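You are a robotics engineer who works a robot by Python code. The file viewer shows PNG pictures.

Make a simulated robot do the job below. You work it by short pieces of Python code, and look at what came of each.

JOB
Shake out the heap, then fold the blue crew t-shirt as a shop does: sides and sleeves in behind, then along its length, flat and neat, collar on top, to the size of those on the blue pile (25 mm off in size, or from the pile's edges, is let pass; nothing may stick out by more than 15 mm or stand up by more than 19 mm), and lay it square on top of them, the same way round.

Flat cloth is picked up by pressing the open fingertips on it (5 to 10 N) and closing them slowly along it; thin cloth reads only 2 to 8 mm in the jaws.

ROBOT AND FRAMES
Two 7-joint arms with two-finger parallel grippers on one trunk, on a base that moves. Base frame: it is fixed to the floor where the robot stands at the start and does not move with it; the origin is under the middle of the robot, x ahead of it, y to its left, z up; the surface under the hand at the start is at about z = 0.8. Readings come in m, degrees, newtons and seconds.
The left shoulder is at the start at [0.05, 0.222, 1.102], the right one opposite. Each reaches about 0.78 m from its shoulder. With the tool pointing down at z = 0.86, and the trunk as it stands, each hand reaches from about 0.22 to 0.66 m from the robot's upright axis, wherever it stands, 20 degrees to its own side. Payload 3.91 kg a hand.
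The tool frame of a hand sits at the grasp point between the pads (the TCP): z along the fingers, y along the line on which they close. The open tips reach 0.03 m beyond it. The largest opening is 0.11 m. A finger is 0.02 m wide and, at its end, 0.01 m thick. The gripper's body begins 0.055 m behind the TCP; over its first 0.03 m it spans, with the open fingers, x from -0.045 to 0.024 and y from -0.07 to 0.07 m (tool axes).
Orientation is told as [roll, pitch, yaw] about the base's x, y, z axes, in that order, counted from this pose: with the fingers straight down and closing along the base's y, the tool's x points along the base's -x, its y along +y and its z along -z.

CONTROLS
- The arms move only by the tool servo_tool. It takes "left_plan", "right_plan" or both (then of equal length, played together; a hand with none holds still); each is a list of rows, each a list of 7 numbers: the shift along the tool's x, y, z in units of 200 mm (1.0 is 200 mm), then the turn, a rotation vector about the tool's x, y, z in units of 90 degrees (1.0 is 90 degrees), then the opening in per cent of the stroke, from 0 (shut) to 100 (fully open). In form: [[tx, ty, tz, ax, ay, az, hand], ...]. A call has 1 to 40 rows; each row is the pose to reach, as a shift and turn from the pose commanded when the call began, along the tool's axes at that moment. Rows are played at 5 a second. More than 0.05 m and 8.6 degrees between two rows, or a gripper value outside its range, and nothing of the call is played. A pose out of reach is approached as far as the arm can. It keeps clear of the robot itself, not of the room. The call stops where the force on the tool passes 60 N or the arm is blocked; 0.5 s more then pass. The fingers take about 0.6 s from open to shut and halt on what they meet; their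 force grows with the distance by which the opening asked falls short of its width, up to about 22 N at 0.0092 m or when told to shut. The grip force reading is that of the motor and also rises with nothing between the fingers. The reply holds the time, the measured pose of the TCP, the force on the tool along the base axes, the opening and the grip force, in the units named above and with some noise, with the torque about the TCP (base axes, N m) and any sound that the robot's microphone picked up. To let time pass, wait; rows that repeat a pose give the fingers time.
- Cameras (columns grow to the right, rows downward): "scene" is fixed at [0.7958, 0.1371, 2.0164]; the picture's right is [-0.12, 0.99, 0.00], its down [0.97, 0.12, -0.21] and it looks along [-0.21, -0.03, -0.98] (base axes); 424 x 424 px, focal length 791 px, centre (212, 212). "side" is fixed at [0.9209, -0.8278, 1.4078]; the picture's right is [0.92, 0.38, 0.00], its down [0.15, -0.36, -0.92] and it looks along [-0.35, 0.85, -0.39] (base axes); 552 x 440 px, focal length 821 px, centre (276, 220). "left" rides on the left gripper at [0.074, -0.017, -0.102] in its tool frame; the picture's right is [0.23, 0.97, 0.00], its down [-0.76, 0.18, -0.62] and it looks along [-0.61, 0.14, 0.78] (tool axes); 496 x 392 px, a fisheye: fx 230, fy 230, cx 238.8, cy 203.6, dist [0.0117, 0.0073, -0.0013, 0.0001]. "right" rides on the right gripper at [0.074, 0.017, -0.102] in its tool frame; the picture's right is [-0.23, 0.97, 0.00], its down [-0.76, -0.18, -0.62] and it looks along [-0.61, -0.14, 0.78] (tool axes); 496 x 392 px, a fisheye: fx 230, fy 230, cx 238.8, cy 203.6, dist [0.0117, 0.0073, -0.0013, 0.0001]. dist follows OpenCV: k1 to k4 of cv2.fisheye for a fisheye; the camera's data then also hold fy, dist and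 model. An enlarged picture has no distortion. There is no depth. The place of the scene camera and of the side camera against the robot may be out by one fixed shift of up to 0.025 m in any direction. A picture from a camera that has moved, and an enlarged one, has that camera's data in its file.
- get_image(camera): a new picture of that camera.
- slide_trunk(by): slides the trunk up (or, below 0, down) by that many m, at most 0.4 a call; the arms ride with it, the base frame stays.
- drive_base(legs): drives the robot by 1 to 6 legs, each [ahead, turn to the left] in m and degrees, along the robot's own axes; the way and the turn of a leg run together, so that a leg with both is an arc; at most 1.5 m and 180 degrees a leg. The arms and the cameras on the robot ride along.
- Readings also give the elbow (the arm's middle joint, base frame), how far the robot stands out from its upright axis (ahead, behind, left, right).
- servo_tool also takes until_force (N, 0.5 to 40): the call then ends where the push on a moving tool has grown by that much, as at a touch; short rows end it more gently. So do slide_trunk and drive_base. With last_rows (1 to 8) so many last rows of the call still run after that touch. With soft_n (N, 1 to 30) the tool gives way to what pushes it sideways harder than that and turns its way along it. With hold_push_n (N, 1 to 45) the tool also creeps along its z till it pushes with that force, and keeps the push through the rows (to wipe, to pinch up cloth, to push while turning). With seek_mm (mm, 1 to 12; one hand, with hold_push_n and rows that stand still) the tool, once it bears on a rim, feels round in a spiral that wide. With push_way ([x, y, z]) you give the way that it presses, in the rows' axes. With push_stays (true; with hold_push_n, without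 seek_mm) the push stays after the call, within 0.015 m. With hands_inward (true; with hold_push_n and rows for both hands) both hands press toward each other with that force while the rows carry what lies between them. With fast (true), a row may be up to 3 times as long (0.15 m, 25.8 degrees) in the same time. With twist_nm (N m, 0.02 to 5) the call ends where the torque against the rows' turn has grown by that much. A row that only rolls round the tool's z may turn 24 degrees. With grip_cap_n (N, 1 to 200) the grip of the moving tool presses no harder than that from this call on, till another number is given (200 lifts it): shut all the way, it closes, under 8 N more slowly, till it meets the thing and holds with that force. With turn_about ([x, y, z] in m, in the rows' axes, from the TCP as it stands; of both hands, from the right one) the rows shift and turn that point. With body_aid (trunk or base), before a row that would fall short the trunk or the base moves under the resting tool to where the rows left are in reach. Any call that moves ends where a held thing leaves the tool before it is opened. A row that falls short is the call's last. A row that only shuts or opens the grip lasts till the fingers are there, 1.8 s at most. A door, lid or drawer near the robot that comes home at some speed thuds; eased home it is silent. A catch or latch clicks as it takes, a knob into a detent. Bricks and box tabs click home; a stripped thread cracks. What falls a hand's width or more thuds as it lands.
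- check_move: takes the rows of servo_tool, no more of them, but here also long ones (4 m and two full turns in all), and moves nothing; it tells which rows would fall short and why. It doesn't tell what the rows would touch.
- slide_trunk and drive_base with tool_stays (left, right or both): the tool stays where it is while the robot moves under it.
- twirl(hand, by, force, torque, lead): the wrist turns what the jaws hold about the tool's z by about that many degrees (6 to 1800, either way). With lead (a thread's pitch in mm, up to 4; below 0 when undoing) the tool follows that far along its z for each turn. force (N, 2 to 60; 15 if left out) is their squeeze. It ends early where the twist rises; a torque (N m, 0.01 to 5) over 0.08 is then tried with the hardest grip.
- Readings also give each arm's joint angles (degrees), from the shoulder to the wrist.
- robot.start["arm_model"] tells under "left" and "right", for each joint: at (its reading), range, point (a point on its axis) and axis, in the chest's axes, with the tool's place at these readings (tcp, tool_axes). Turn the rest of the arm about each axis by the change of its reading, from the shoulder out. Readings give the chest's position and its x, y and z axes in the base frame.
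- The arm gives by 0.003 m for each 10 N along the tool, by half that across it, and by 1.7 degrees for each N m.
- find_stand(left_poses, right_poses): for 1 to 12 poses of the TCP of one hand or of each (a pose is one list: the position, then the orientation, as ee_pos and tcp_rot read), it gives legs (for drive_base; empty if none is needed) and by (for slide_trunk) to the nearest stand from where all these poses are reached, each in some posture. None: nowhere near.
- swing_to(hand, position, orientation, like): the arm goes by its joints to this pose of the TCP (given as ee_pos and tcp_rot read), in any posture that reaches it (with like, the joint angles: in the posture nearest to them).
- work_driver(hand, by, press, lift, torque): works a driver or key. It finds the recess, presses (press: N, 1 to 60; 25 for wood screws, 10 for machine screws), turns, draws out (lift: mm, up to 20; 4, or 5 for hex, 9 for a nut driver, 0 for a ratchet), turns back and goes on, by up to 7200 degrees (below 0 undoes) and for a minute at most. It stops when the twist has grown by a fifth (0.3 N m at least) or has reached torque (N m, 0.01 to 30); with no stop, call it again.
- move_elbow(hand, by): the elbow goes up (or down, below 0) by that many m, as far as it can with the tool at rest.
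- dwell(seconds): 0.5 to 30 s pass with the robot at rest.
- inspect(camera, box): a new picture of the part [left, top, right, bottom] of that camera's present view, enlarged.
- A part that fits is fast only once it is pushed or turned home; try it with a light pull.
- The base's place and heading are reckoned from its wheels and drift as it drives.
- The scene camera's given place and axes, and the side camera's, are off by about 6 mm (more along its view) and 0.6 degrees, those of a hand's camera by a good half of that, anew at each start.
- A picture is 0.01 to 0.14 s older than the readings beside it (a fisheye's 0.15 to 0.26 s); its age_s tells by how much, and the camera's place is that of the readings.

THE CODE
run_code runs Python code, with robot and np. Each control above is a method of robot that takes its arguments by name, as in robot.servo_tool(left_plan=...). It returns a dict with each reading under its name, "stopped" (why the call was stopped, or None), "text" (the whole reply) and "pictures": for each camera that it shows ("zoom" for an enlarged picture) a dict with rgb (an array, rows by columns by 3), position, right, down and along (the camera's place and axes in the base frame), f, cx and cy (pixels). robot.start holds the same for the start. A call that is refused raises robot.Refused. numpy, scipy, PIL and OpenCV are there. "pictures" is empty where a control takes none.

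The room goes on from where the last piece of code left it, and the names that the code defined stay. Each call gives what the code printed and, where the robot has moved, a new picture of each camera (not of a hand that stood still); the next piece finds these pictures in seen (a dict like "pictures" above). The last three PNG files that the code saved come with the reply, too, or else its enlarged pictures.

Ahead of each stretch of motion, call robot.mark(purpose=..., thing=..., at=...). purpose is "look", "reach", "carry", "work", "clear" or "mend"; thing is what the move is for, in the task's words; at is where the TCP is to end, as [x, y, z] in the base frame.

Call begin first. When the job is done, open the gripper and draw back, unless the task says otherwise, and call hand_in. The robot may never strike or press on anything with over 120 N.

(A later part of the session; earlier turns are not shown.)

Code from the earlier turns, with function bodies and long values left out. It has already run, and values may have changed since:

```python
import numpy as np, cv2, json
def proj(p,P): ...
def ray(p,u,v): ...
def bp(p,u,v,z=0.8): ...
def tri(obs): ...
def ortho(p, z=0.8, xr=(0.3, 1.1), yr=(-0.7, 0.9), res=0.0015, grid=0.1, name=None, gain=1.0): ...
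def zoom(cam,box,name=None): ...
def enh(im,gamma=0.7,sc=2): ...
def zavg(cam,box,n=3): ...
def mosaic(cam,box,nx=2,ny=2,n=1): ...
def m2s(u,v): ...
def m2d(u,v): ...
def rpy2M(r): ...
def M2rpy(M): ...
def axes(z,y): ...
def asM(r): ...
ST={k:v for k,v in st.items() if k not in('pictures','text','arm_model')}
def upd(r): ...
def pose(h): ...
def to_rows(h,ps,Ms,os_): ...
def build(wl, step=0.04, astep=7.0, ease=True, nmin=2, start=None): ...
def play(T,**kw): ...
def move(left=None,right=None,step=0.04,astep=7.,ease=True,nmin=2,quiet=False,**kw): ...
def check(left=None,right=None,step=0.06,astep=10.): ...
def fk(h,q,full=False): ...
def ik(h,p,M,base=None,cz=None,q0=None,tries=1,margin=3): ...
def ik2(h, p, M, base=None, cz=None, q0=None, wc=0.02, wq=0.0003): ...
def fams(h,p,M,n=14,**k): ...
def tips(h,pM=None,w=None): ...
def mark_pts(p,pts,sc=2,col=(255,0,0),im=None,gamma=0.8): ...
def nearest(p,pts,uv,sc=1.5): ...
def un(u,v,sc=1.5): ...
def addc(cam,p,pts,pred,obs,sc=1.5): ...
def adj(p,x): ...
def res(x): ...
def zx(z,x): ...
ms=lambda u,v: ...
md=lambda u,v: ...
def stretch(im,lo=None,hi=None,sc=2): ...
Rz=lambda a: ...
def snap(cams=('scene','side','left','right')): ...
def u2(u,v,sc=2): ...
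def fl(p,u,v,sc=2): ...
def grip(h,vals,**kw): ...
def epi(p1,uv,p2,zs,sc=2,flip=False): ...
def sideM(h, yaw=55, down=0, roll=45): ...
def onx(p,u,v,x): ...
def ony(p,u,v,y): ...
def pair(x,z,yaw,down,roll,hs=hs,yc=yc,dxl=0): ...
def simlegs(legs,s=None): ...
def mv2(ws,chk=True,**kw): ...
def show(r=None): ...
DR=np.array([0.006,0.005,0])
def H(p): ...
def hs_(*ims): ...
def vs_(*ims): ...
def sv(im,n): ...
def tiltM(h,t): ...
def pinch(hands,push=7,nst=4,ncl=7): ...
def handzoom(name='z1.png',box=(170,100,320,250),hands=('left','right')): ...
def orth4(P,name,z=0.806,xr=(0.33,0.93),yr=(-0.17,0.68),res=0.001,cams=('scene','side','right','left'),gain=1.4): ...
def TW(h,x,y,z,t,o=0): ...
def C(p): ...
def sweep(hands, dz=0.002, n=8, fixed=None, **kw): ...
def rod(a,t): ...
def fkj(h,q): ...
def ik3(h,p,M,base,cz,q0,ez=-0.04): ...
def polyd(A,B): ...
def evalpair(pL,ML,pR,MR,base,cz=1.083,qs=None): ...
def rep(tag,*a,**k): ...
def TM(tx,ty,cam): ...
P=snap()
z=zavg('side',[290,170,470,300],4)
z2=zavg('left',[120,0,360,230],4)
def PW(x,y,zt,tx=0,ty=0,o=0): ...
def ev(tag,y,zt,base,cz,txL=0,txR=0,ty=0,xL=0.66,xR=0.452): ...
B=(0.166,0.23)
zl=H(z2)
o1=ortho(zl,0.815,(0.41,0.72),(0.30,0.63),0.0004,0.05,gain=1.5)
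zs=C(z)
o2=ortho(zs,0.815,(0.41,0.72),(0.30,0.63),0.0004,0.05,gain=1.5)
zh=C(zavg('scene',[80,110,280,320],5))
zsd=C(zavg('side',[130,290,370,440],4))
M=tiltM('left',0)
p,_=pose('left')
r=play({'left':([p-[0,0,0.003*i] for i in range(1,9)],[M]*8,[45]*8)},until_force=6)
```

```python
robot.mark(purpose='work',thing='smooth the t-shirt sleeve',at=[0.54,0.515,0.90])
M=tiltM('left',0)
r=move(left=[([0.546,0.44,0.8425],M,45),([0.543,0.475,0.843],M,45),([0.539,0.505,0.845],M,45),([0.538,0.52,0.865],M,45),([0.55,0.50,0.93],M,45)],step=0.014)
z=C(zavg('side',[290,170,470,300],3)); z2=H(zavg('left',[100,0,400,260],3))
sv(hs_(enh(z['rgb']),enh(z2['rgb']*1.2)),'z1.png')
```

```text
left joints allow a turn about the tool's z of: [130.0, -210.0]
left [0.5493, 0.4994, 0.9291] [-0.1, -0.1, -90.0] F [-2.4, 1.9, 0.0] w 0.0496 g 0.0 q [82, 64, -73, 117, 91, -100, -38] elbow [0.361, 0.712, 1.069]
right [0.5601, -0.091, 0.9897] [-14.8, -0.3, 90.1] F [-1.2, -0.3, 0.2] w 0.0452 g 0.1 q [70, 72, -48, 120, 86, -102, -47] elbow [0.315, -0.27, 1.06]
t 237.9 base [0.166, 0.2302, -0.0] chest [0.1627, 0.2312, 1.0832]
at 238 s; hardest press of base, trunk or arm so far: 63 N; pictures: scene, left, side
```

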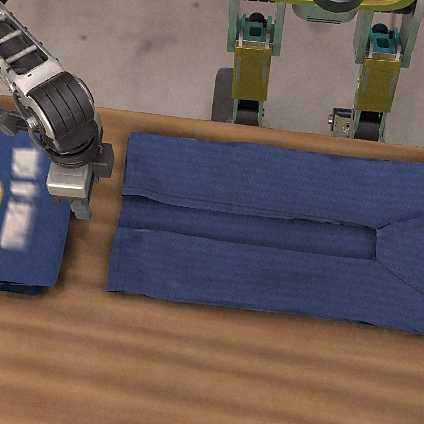

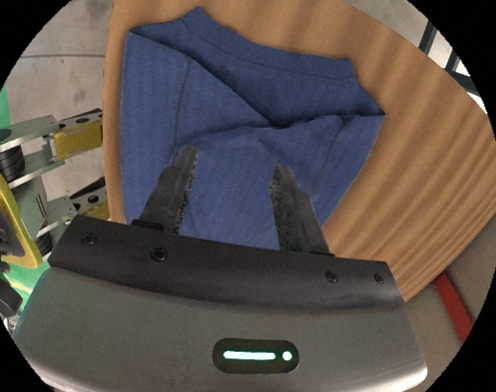

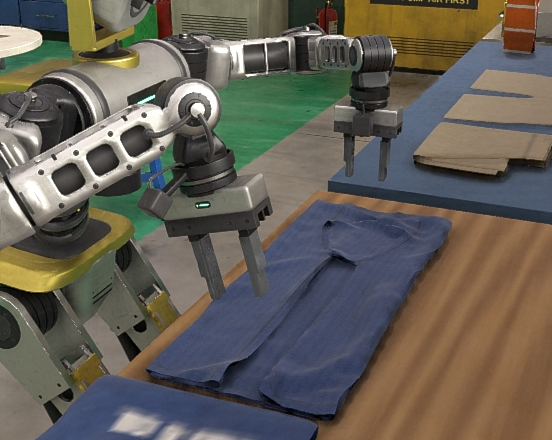

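View /workdir/runs/start0/z1.png

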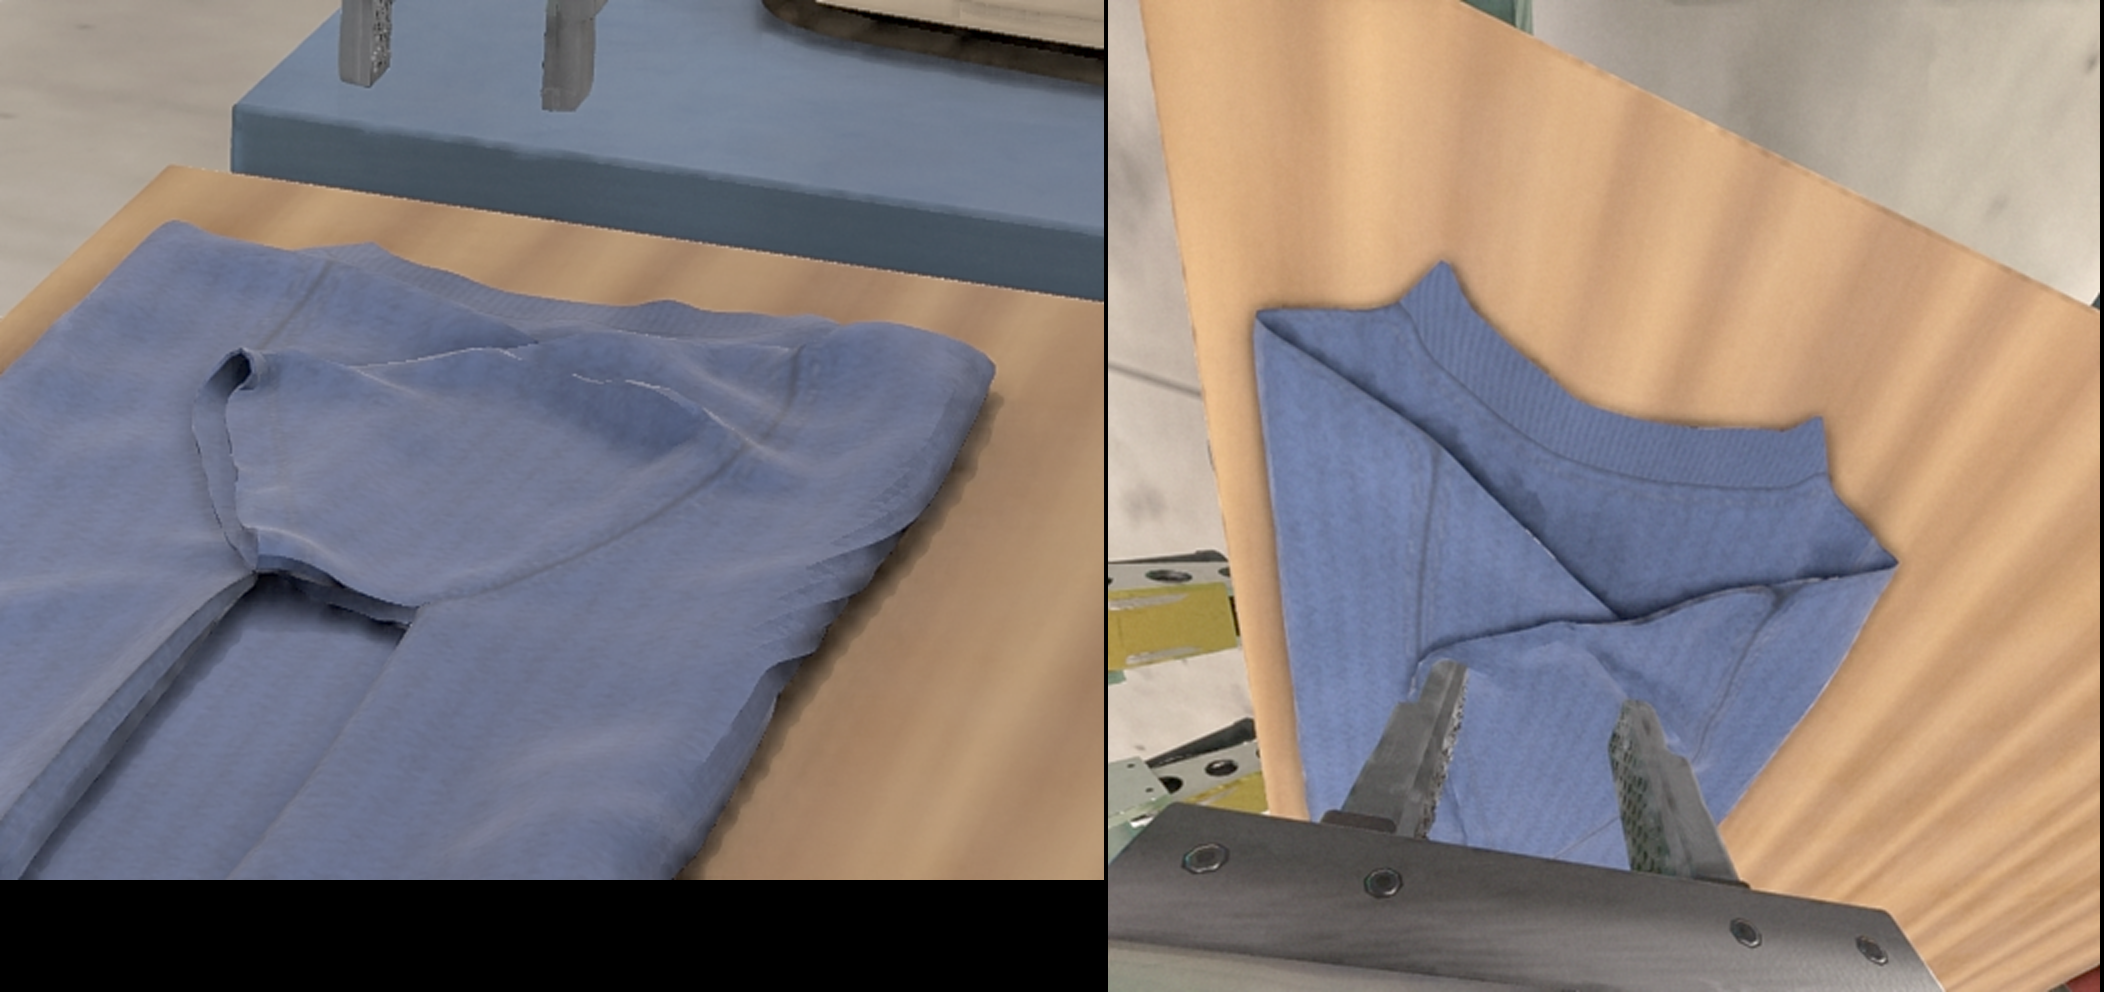

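```python
kw=dict(xL=0.645,xR=0.46)
for cz in(1.15,1.20):
    ev('hem',-0.05,0.80,(*B,-45),cz,ty=6,**kw)
    for t in(0,15):
        ev('pull t%d'%t,-0.12,1.11,(*B,-45),cz,txL=t,txR=t,ty=-10,**kw)
        for h in(-45,-20,3): ev('mid t%d'%t,0.10,1.06,(*B,h),cz,txL=t,txR=t,**kw)
    ev('pinch',0.30,0.805,(*B,3),cz,ty=-14,xL=0.66,xR=0.455)
# hem corners from the scene picture
zh=C(zavg('scene',[80,110,280,320],4))
for u,v in[(226,88),(217,112),(188,340),(163,475),(130,733)]:
    print(np.round(bp(zh,u*zh['rgb'].shape[1]/848,v*zh['rgb'].shape[1]/848,0.806),4))
print(zh['rgb'].shape)
o=ortho(zh,0.806,(0.39,0.73),(-0.17,0.12),0.0004,0.05,gain=1.4); sv(np.array(o),'z1.png')
```

```text
hem h-45 cz1.15                    L err 0.000 m  38 ez 1.11 [  83   17 -106   59   93  -77   87] | R err 0.000 m  36 ez 1.11 [  83   13 -106   88   89  -69   30] | d 0.18
pull t0 h-45 cz1.15                L err 0.000 m   2 ez 1.18 [  93    7  -48   49   63 -113   81] | R err 0.000 m   2 ez 1.23 [ 105   13  -76   82   93 -113   25] | d 0.18
mid t0 h-45 cz1.15                 L err 0.000 m   2 ez 1.17 [  92   51  -68  101   96 -113   97] | R err 0.000 m   2 ez 1.17 [  92  -11  -67   91   92 -113   58] | d 0.18
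mid t0 h-20 cz1.15                 L err 0.000 m   2 ez 1.17 [  92   11  -67   72   85 -113   80] | R err 0.000 m   2 ez 1.16 [  91   16  -65  112  101 -113   79] | d 0.18
mid t0 h3 cz1.15                   L err 0.025 m   2 ez 1.24 [109 -21 -96  36 111 -95  58] | R err 0.000 m   2 ez 1.16 [  90   42  -59  131  112 -113   96] | d 0.16
pull t15 h-45 cz1.15               L err 0.000 m   2 ez 1.17 [  91    9  -54   63   56 -113   88] | R err 0.000 m   2 ez 1.17 [  93   18  -60   98   79 -113   28] | d 0.18
mid t15 h-45 cz1.15                L err 0.000 m   2 ez 1.18 [  95   51  -72  112   86 -113  103] | R err 0.000 m   2 ez 1.13 [  84   -8  -62  106   77 -113   62] | d 0.18
mid t15 h-20 cz1.15                L err 0.000 m   2 ez 1.16 [  90   13  -67   86   72 -113   87] | R err 0.000 m   2 ez 1.15 [  88   17  -61  124   89 -113   84] | d 0.18
mid t15 h3 cz1.15                  L err 0.000 m   2 ez 1.16 [  91  -21  -62   56   59 -108   66] | R err 0.000 m   2 ez 1.17 [  92   41  -58  141  103 -113  103] | d 0.16
pinch h3 cz1.15                    L err 0.000 m  42 ez 1.11 [  83   21 -105   76   97  -61   49] | R err 0.000 m  15 ez 1.11 [  83   -8 -109   93   86  -86  106] | d 0.16
hem h-45 cz1.2                     L err 0.000 m  23 ez 1.16 [  84   11 -124   52  107  -65   83] | R err 0.000 m  29 ez 1.16 [  84    8 -118   82   93  -58   29] | d 0.18
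pull t0 h-45 cz1.2                 L err 0.000 m   2 ez 1.18 [  83    7  -42   56   55 -113   81] | R err 0.000 m   2 ez 1.24 [  96   13  -73   87   86 -113   27] | d 0.18
mid t0 h-45 cz1.2                  L err 0.000 m   2 ez 1.17 [  78   51  -59  105   88 -113   96] | R err 0.000 m   2 ez 1.17 [  83  -11  -69   94   84 -113   57] | d 0.18
mid t0 h-20 cz1.2                  L err 0.000 m   2 ez 1.17 [  83   11  -63   76   76 -113   80] | R err 0.000 m   2 ez 1.17 [  82   16  -66  116   92 -113   78] | d 0.18
mid t0 h3 cz1.2                    L err 0.016 m   2 ez 1.24 [ 98 -21 -85  39  93 -97  60] | R err 0.000 m   2 ez 1.16 [  78   42  -58  135  101 -113   96] | d 0.16
pull t15 h-45 cz1.2                L err 0.000 m   2 ez 1.17 [  82    9  -49   69   47 -113   87] | R err 0.000 m   2 ez 1.18 [  83   18  -58  103   71 -113   28] | d 0.18
mid t15 h-45 cz1.2                 L err 0.000 m   2 ez 1.18 [  81   51  -65  115   77 -113  103] | R err 0.000 m   8 ez 1.16 [  81   -5  -69  109   74 -107   62] | d 0.18
mid t15 h-20 cz1.2                 L err 0.000 m   2 ez 1.16 [  81   13  -64   89   64 -113   86] | R err 0.000 m   3 ez 1.16 [  80   18  -65  128   80 -112   83] | d 0.18
mid t15 h3 cz1.2                   L err 0.000 m   2 ez 1.17 [  81  -21  -60   60   49 -108   65] | R err 0.015 m   2 ez 1.18 [  82   41  -61  142   92 -113  101] | d 0.14
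pinch h3 cz1.2                     L err 0.000 m  29 ez 1.16 [  84   17 -118   71  106  -50   45] | R err 0.000 m  10 ez 1.16 [  84  -13 -120   88   88  -75  105] | d 0.16
[ 0.4299 -0.0615  0.806 ]
[ 0.4402 -0.0637  0.806 ]
[ 0.5334 -0.062   0.806 ]
[ 0.5876 -0.064   0.806 ]
[ 0.688  -0.0622  0.806 ]
(424, 424, 3)
at 238 s; hardest press of base, trunk or arm so far: 63 N; pictures: z1.png
```

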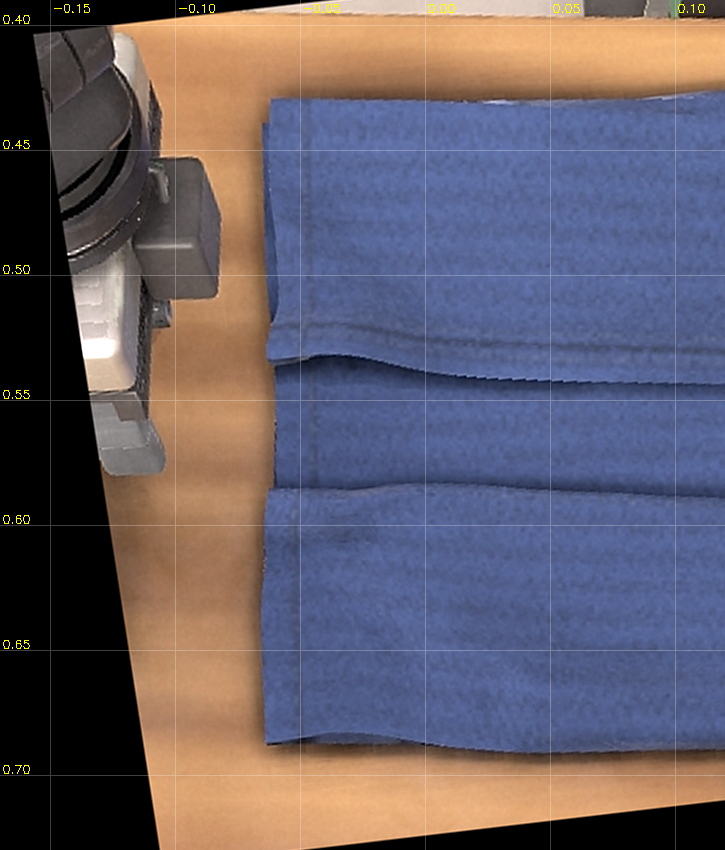

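```python
def SP(c,u,w,th,tx=0):
    # c: pad corner of the inner finger, u: +1/-1 (outward along y), w: opening, th: lean
    M=TM(tx,-u*th,[-1,0,0]); a=M[:,1]*np.sign(M[1,1]*u)
    return (np.array(c)+a*w/2-0.03*M[:,2],M,w/0.11*100)
pL,ML,oL=SP([0.648,-0.037,0.90],-1,0.040,6); pR,MR,oR=SP([0.458,-0.037,0.90],-1,0.040,6)
b0=np.array([0.166,0.2302,0]); pL0=b0+Rz(45)@(pL-b0); ML0=Rz(45)@ML
print(pL0,M2rpy(ML0),pR)
pl,Ml=pose('left'); pr,Mr=pose('right')
wl=[((pl+pL0)/2+[0,0,0.015],Rz(67.5)@Ml,40),(pL0,ML0,oL)]; wr=[((pr+pR)/2,Rz(-45)@Mr,38),(pR,MR,oR)]
rr=check(left=wl,right=wr)
if 'short' not in rr['text']:
    robot.mark(purpose='reach',thing='hem of the t-shirt',at=pL.tolist())
    r=move(left=wl,right=wr,astep=8.3)
```

```text
[0.712  0.3658 0.9277] [ 6.  0. 45.] [ 0.458  -0.06    0.9277]
14 rows: every row is in reach
left joints allow a turn about the tool's z of: [260.0, -80.0] | right joints allow a turn about the tool's z of: [120.0, -220.0]
left [0.7127, 0.3666, 0.9273] [6.3, -0.1, 45.1] F [-1.9, -0.9, 1.8] w 0.0405 g 0.0 q [89, 18, -80, 61, 84, -104, 87] elbow [0.502, 0.528, 1.079]
right [0.4585, -0.0598, 0.9278] [6.1, 0.0, 0.1] F [-0.3, -0.3, -0.4] w 0.0422 g 0.1 q [58, 83, -48, 134, 98, -95, 51] elbow [0.261, -0.285, 1.068]
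t 241.8 base [0.166, 0.2302, -0.0] chest [0.1628, 0.2311, 1.083]
at 242 s; hardest press of base, trunk or arm so far: 63 N; pictures: scene, right, left, side
```

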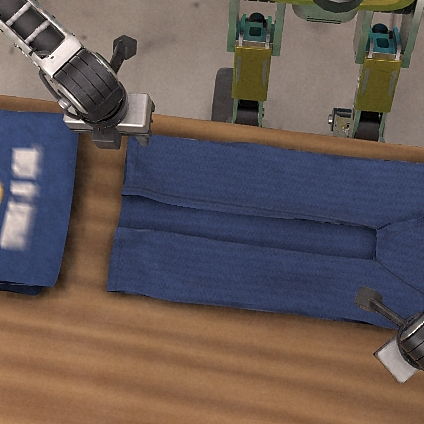

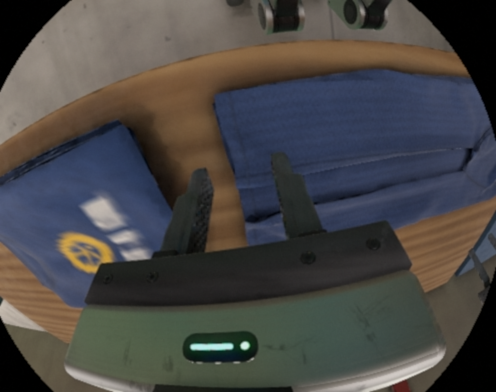

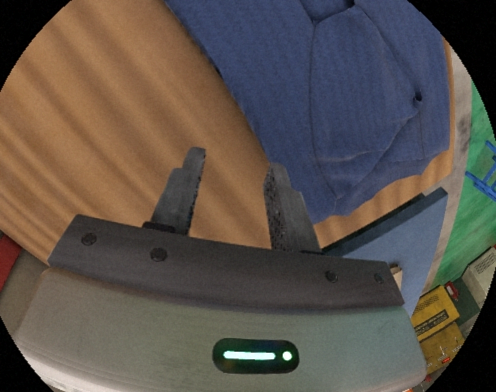

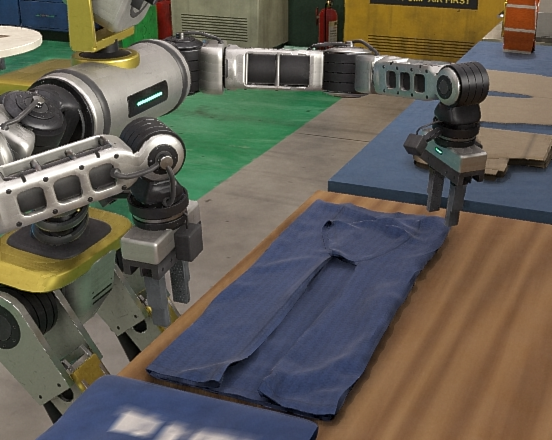

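```python
PR2=H(zavg('right',[0,90,240,330],3)); PR2f=H(robot.get_image(camera='right')['pictures']['right'])
robot.mark(purpose='reach',thing='hem of the t-shirt',at=pL.tolist())
r=upd(robot.drive_base(legs=[[0,-45]],tool_stays='right')); show(r)
P=snap()
sv(hs_(np.array(ortho(PR2f,0.855,(0.38,0.76),(-0.52,-0.08),0.0006,0.05,gain=1.6)),np.array(ortho(H(P['left']),0.855,(0.38,0.76),(-0.52,-0.08),0.0006,0.05,gain=1.6))),'z1.png')
```

```text
left [0.6422, -0.0696, 0.9276] [6.3, -0.2, -1.0] F [-1.3, -0.2, 1.2] w 0.0405 g 0.2 q [88, 18, -79, 61, 83, -104, 87] elbow [0.612, 0.194, 1.078]
right [0.4534, -0.0641, 0.9278] [6.0, 0.0, -1.2] F [-0.9, 0.4, -0.4] w 0.0422 g 0.1 q [76, 12, -67, 92, 82, -107, 32] elbow [0.205, -0.198, 1.022]
t 248.9 base [0.1664, 0.2303, -45.6] chest [0.1628, 0.2313, 1.0841]
at 249 s; hardest press of base, trunk or arm so far: 63 N; pictures: scene, right, left, side, z1.png
```

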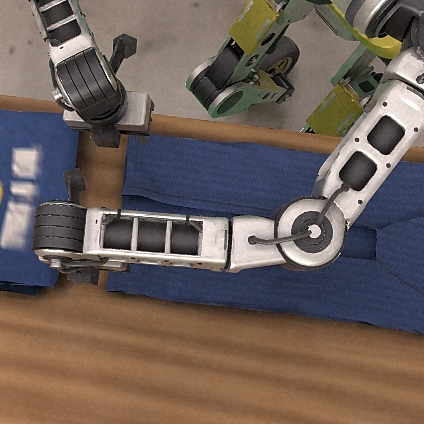

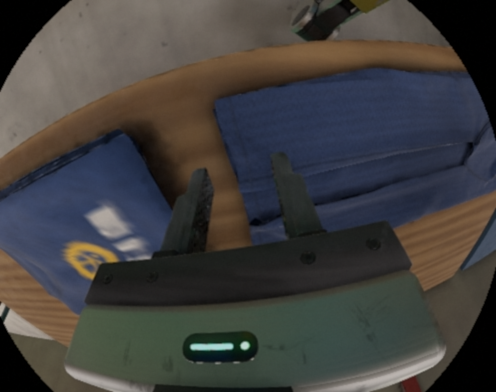

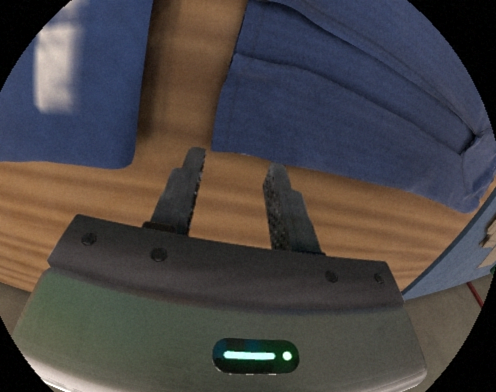

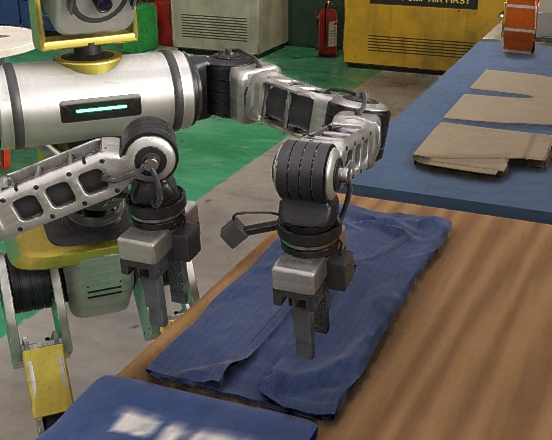

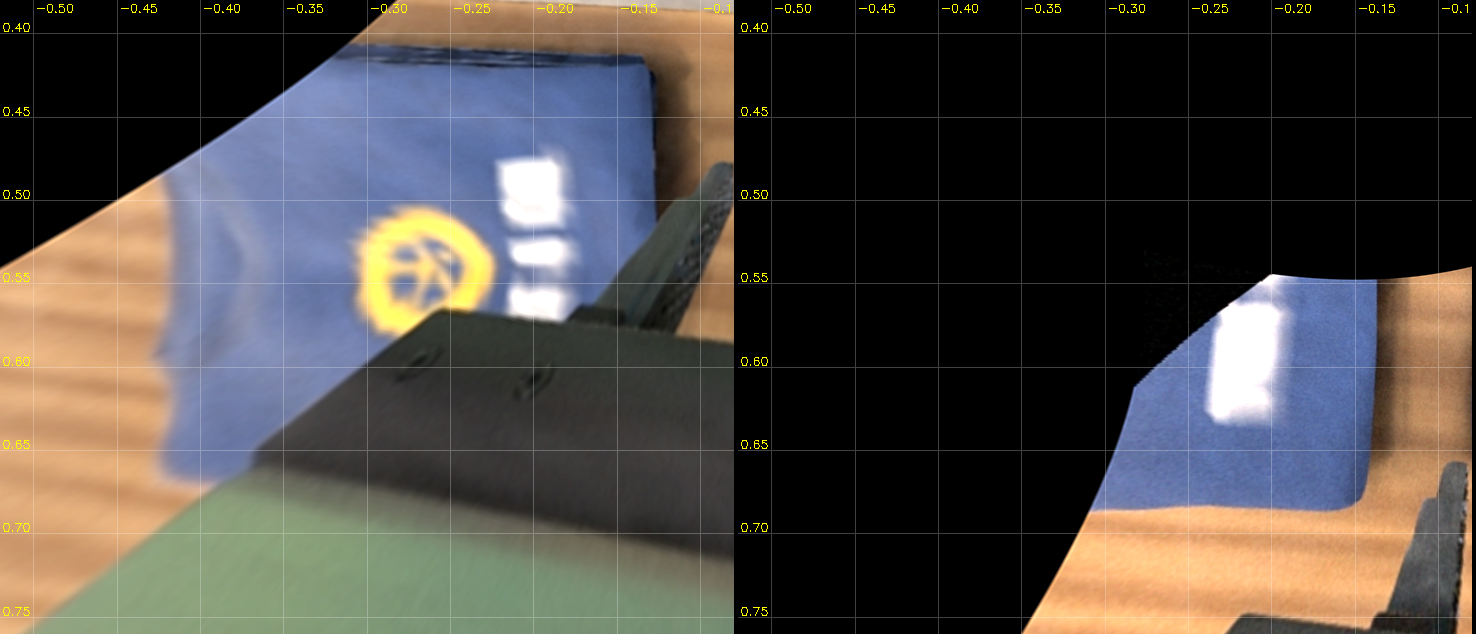

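```python
a=zavg('left',[130,0,330,200],3); b=zavg('right',[150,50,350,250],3)
oa=ortho(a,0.806,(0.55,0.72),(-0.12,0.02),0.0002,0.02,gain=1.7); ob=ortho(b,0.806,(0.39,0.56),(-0.12,0.02),0.0002,0.02,gain=2.0)
sv(hs_(np.array(oa),np.array(ob)),'z1.png')
# gripper place seen by the fixed cameras
zs=C(zavg('side',[110,220,370,420],3)); 
im=mark_pts(zs,np.vstack([tips('left'),tips('right')])+DR); sv(np.array(im),'z2.png')
```

```text
at 249 s; hardest press of base, trunk or arm so far: 63 N; pictures: z1.png, z2.png
```

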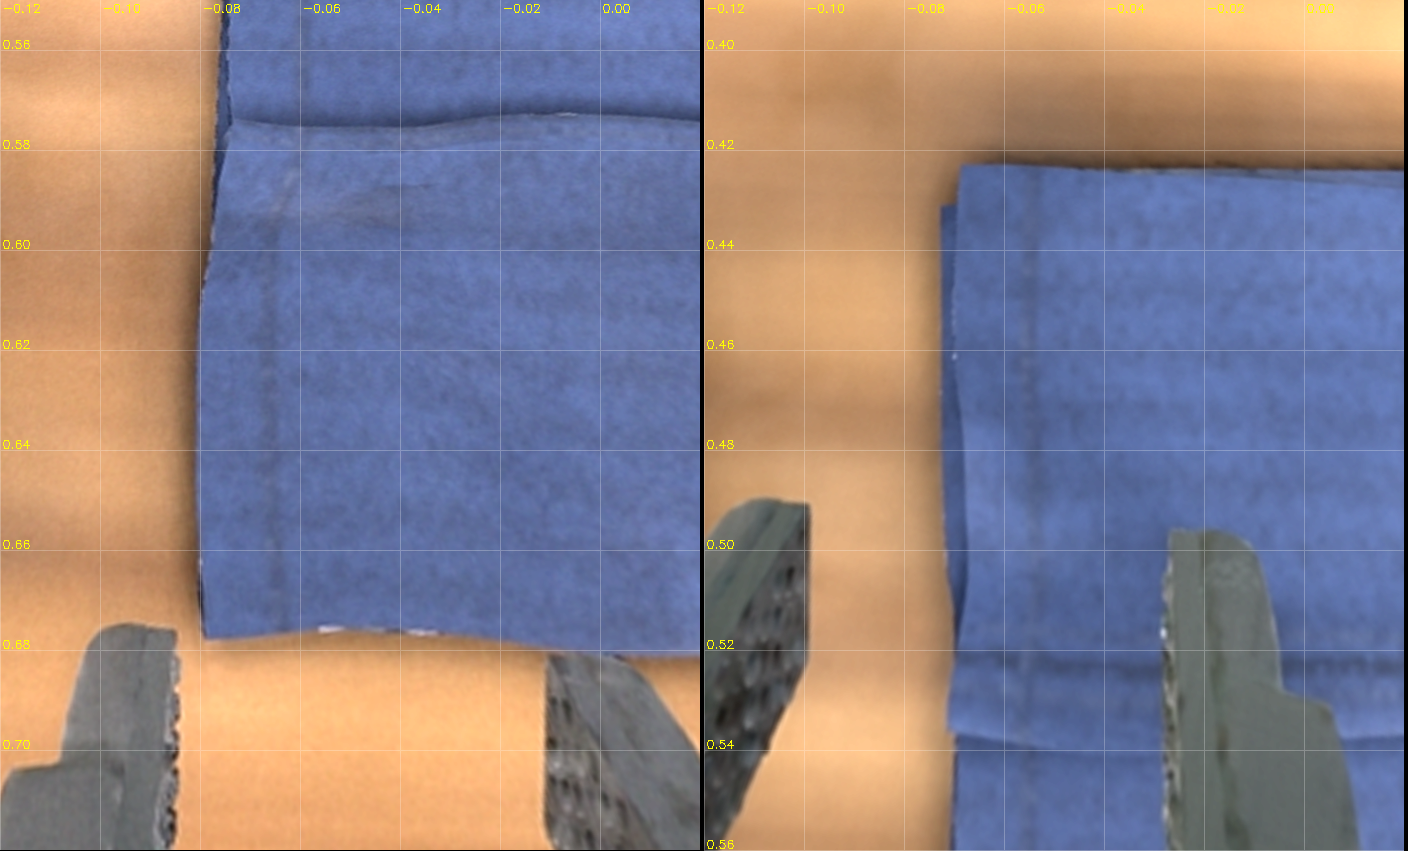

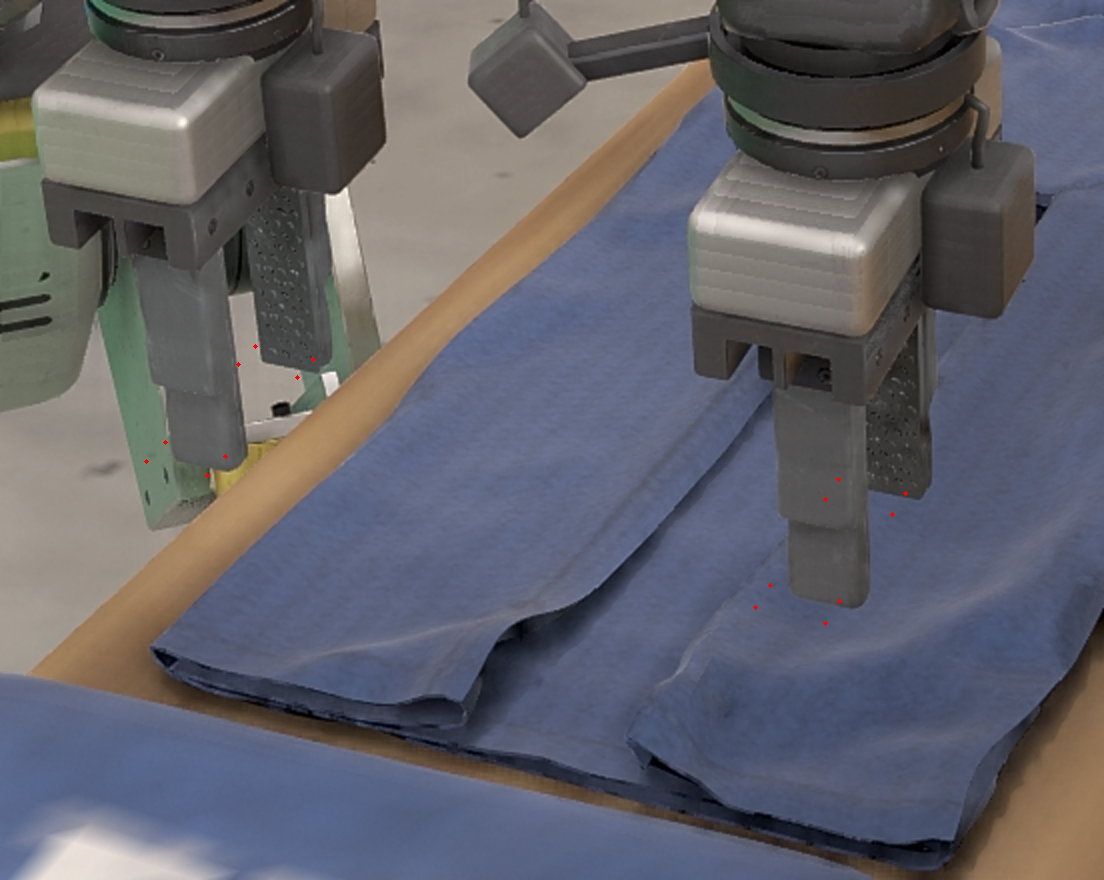

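```python
def lean(w,t,cap): return min(cap,np.degrees(np.arcsin(min(1,t/(w+0.010)))))
def scoop(cs,u,w0,t,cap,wend=0.007,dw=0.004,nst=4,push=7):
    ws=[w0]*nst+list(np.arange(w0-dw,0.0079,-dw))+[0.003,0,0]
    T={}
    for h,c in cs.items():
        L=[SP(c,u,max(w,wend),lean(max(w,wend),t,cap)) for w in ws]
        T[h]=([l[0] for l in L],[l[1] for l in L],[w/0.11*100 for w in ws])
    r=play(T,hold_push_n=push); show(r); return r
cs={'left':np.array([0.644,-0.047,0.809]),'right':np.array([0.457,-0.039,0.809])}
th0=lean(0.040,0.0052,13); print(th0)
robot.mark(purpose='reach',thing='hem of the t-shirt',at=SP(cs['left'],-1,0.04,th0)[0].tolist())
r=move(**{h:[SP(c+[0,0,0.03],-1,0.04,th0),SP(c,-1,0.04,th0)] for h,c in cs.items()},step=0.025)
if not r['stopped']:
    a=zavg('left',[170,100,320,250],1); b=zavg('right',[170,100,320,250],1)
    sv(hs_(enh(a['rgb']*1.4),enh(b['rgb']*1.6)),'z1.png')
```

```text
5.969555350215054
left joints allow a turn about the tool's z of: [260.0, -80.0] | right joints allow a turn about the tool's z of: [150.0, -200.0]
left [0.6439, -0.07, 0.8364] [5.9, -0.2, 0.0] F [-1.1, -0.9, 1.7] w 0.0405 g 0.0 q [79, 18, -82, 60, 78, -95, 87] elbow [0.609, 0.197, 1.033]
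right [0.4571, -0.0625, 0.8365] [5.8, 0.1, 0.0] F [-1.7, 2.1, 0.1] w 0.0422 g 0.1 q [70, 14, -76, 90, 76, -96, 28] elbow [0.194, -0.195, 0.99]
t 250.5 base [0.1664, 0.2303, -45.7] chest [0.1627, 0.2312, 1.0844]
at 251 s; hardest press of base, trunk or arm so far: 63 N; pictures: scene, right, left, side, z1.png
```

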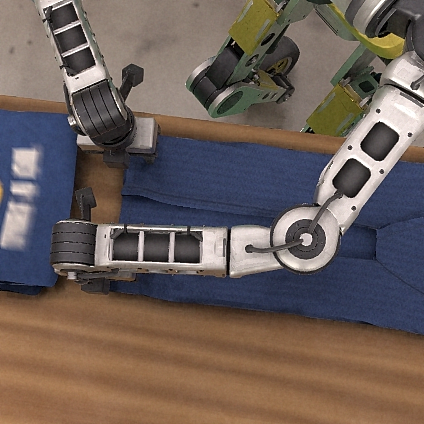

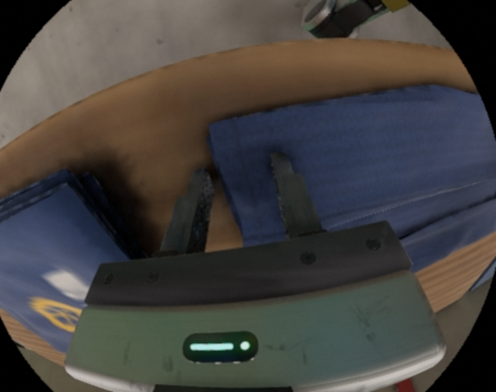

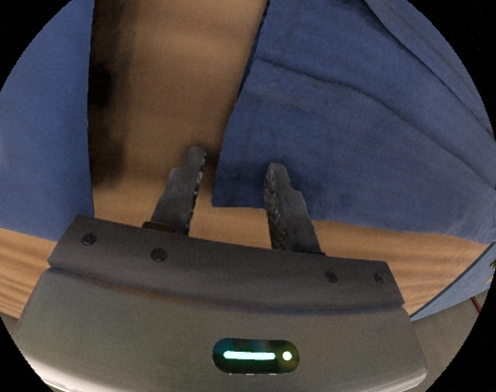

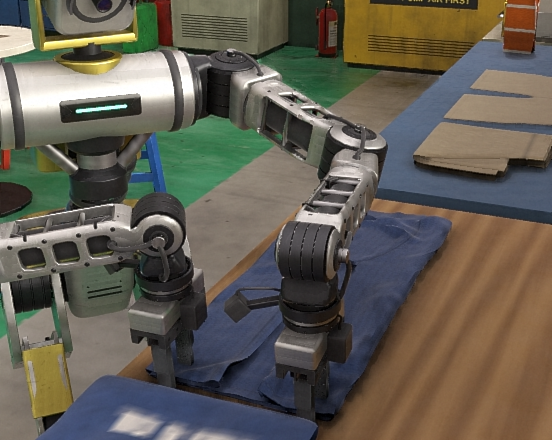

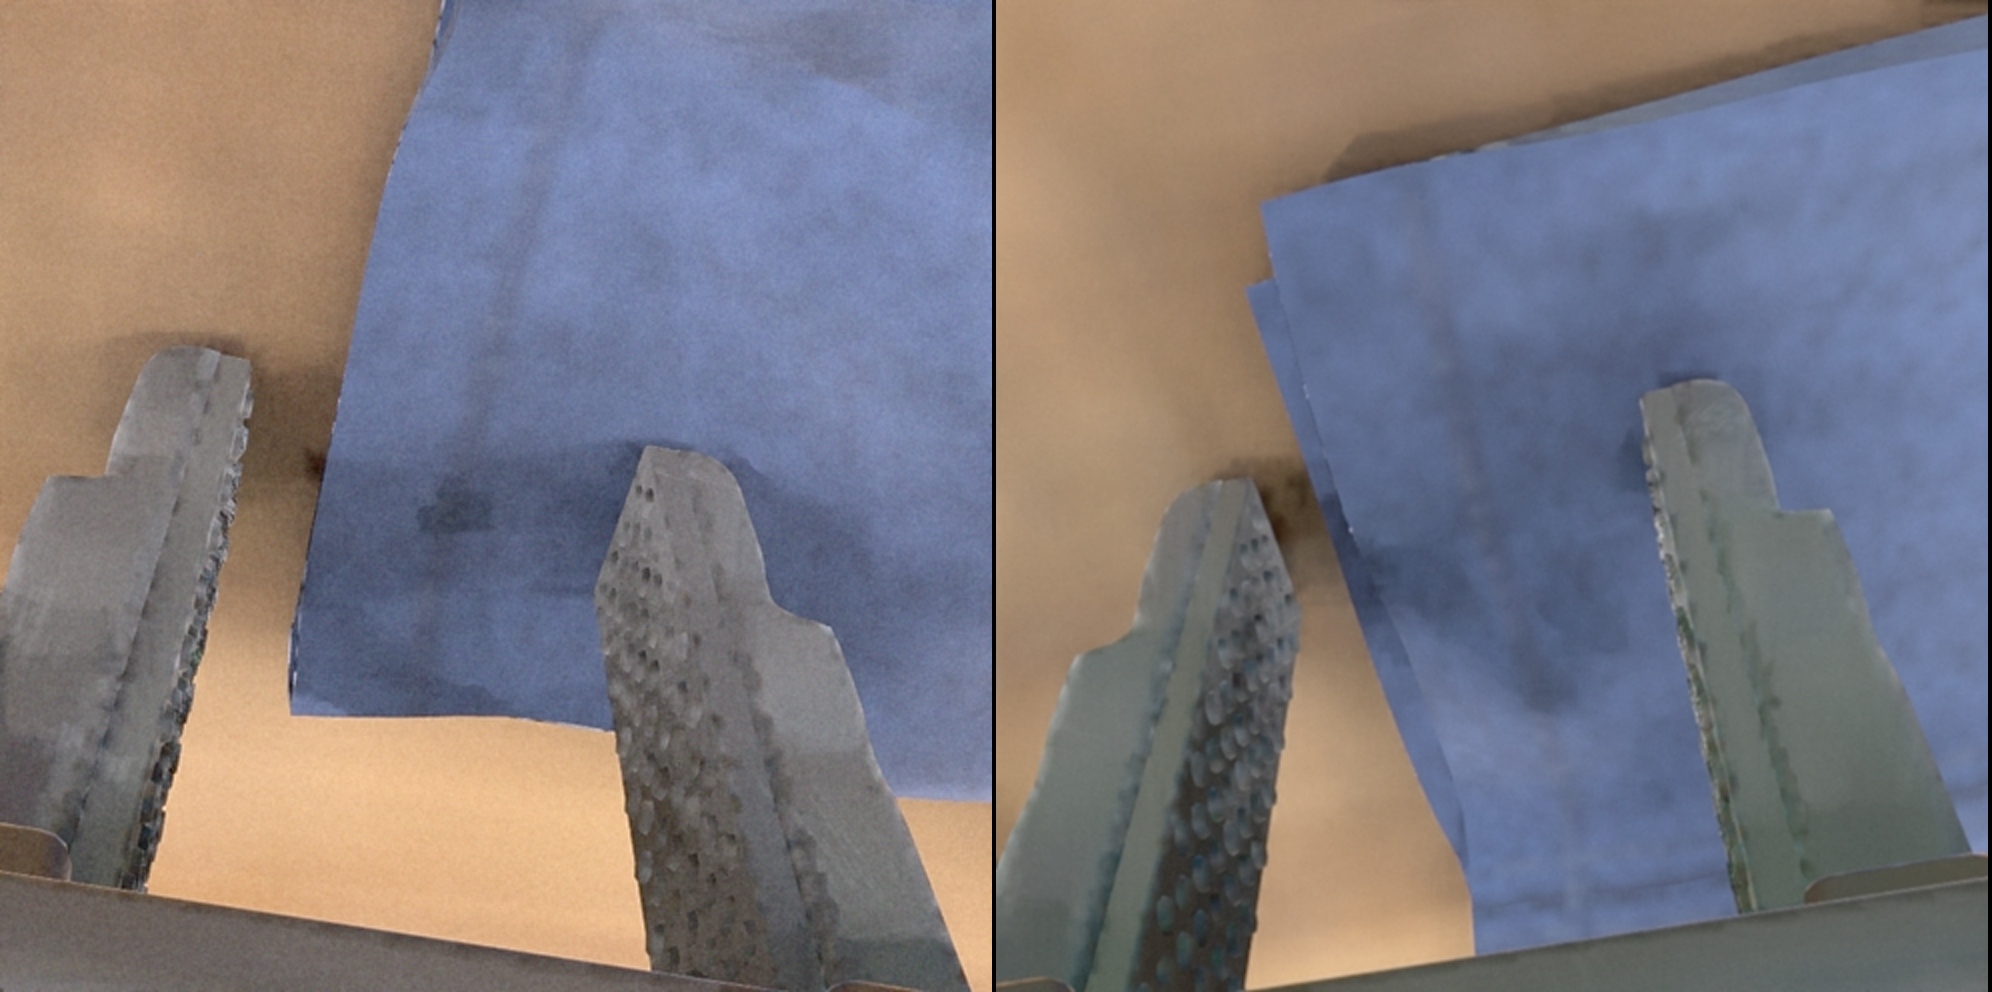

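```python
robot.mark(purpose='work',thing='pinch the hem of the t-shirt',at=[0.644,-0.057,0.833])
r=scoop(cs,-1,0.040,0.0055,13)
a=zavg('left',[170,100,320,250],2); b=zavg('right',[170,100,320,250],2)
sv(hs_(enh(a['rgb']*1.4),enh(b['rgb']*1.6)),'z1.png')
sv(enh(zavg('side',[130,320,350,440],3)['rgb']*1.3),'z2.png')
```

```text
left joints allow a turn about the tool's z of: [250.0, -90.0] | right joints allow a turn about the tool's z of: [150.0, -190.0]
left [0.6435, -0.0575, 0.8321] [13.1, 0.0, -0.1] F [-2.5, -2.7, 5.8] w 0.0044 g 22.2 q [80, 15, -83, 55, 78, -100, 85] elbow [0.6, 0.184, 1.033]
right [0.4573, -0.0478, 0.8329] [13.3, -0.2, 0.0] F [-1.3, -1.5, 6.6] w 0.0041 g 21.9 q [68, 14, -74, 89, 80, -94, 26] elbow [0.189, -0.192, 0.977]
t 254.2 base [0.1664, 0.2303, -45.7] chest [0.1622, 0.2315, 1.0844]
at 254 s; hardest press of base, trunk or arm so far: 63 N; pictures: scene, right, left, side, z1.png, z2.png
```

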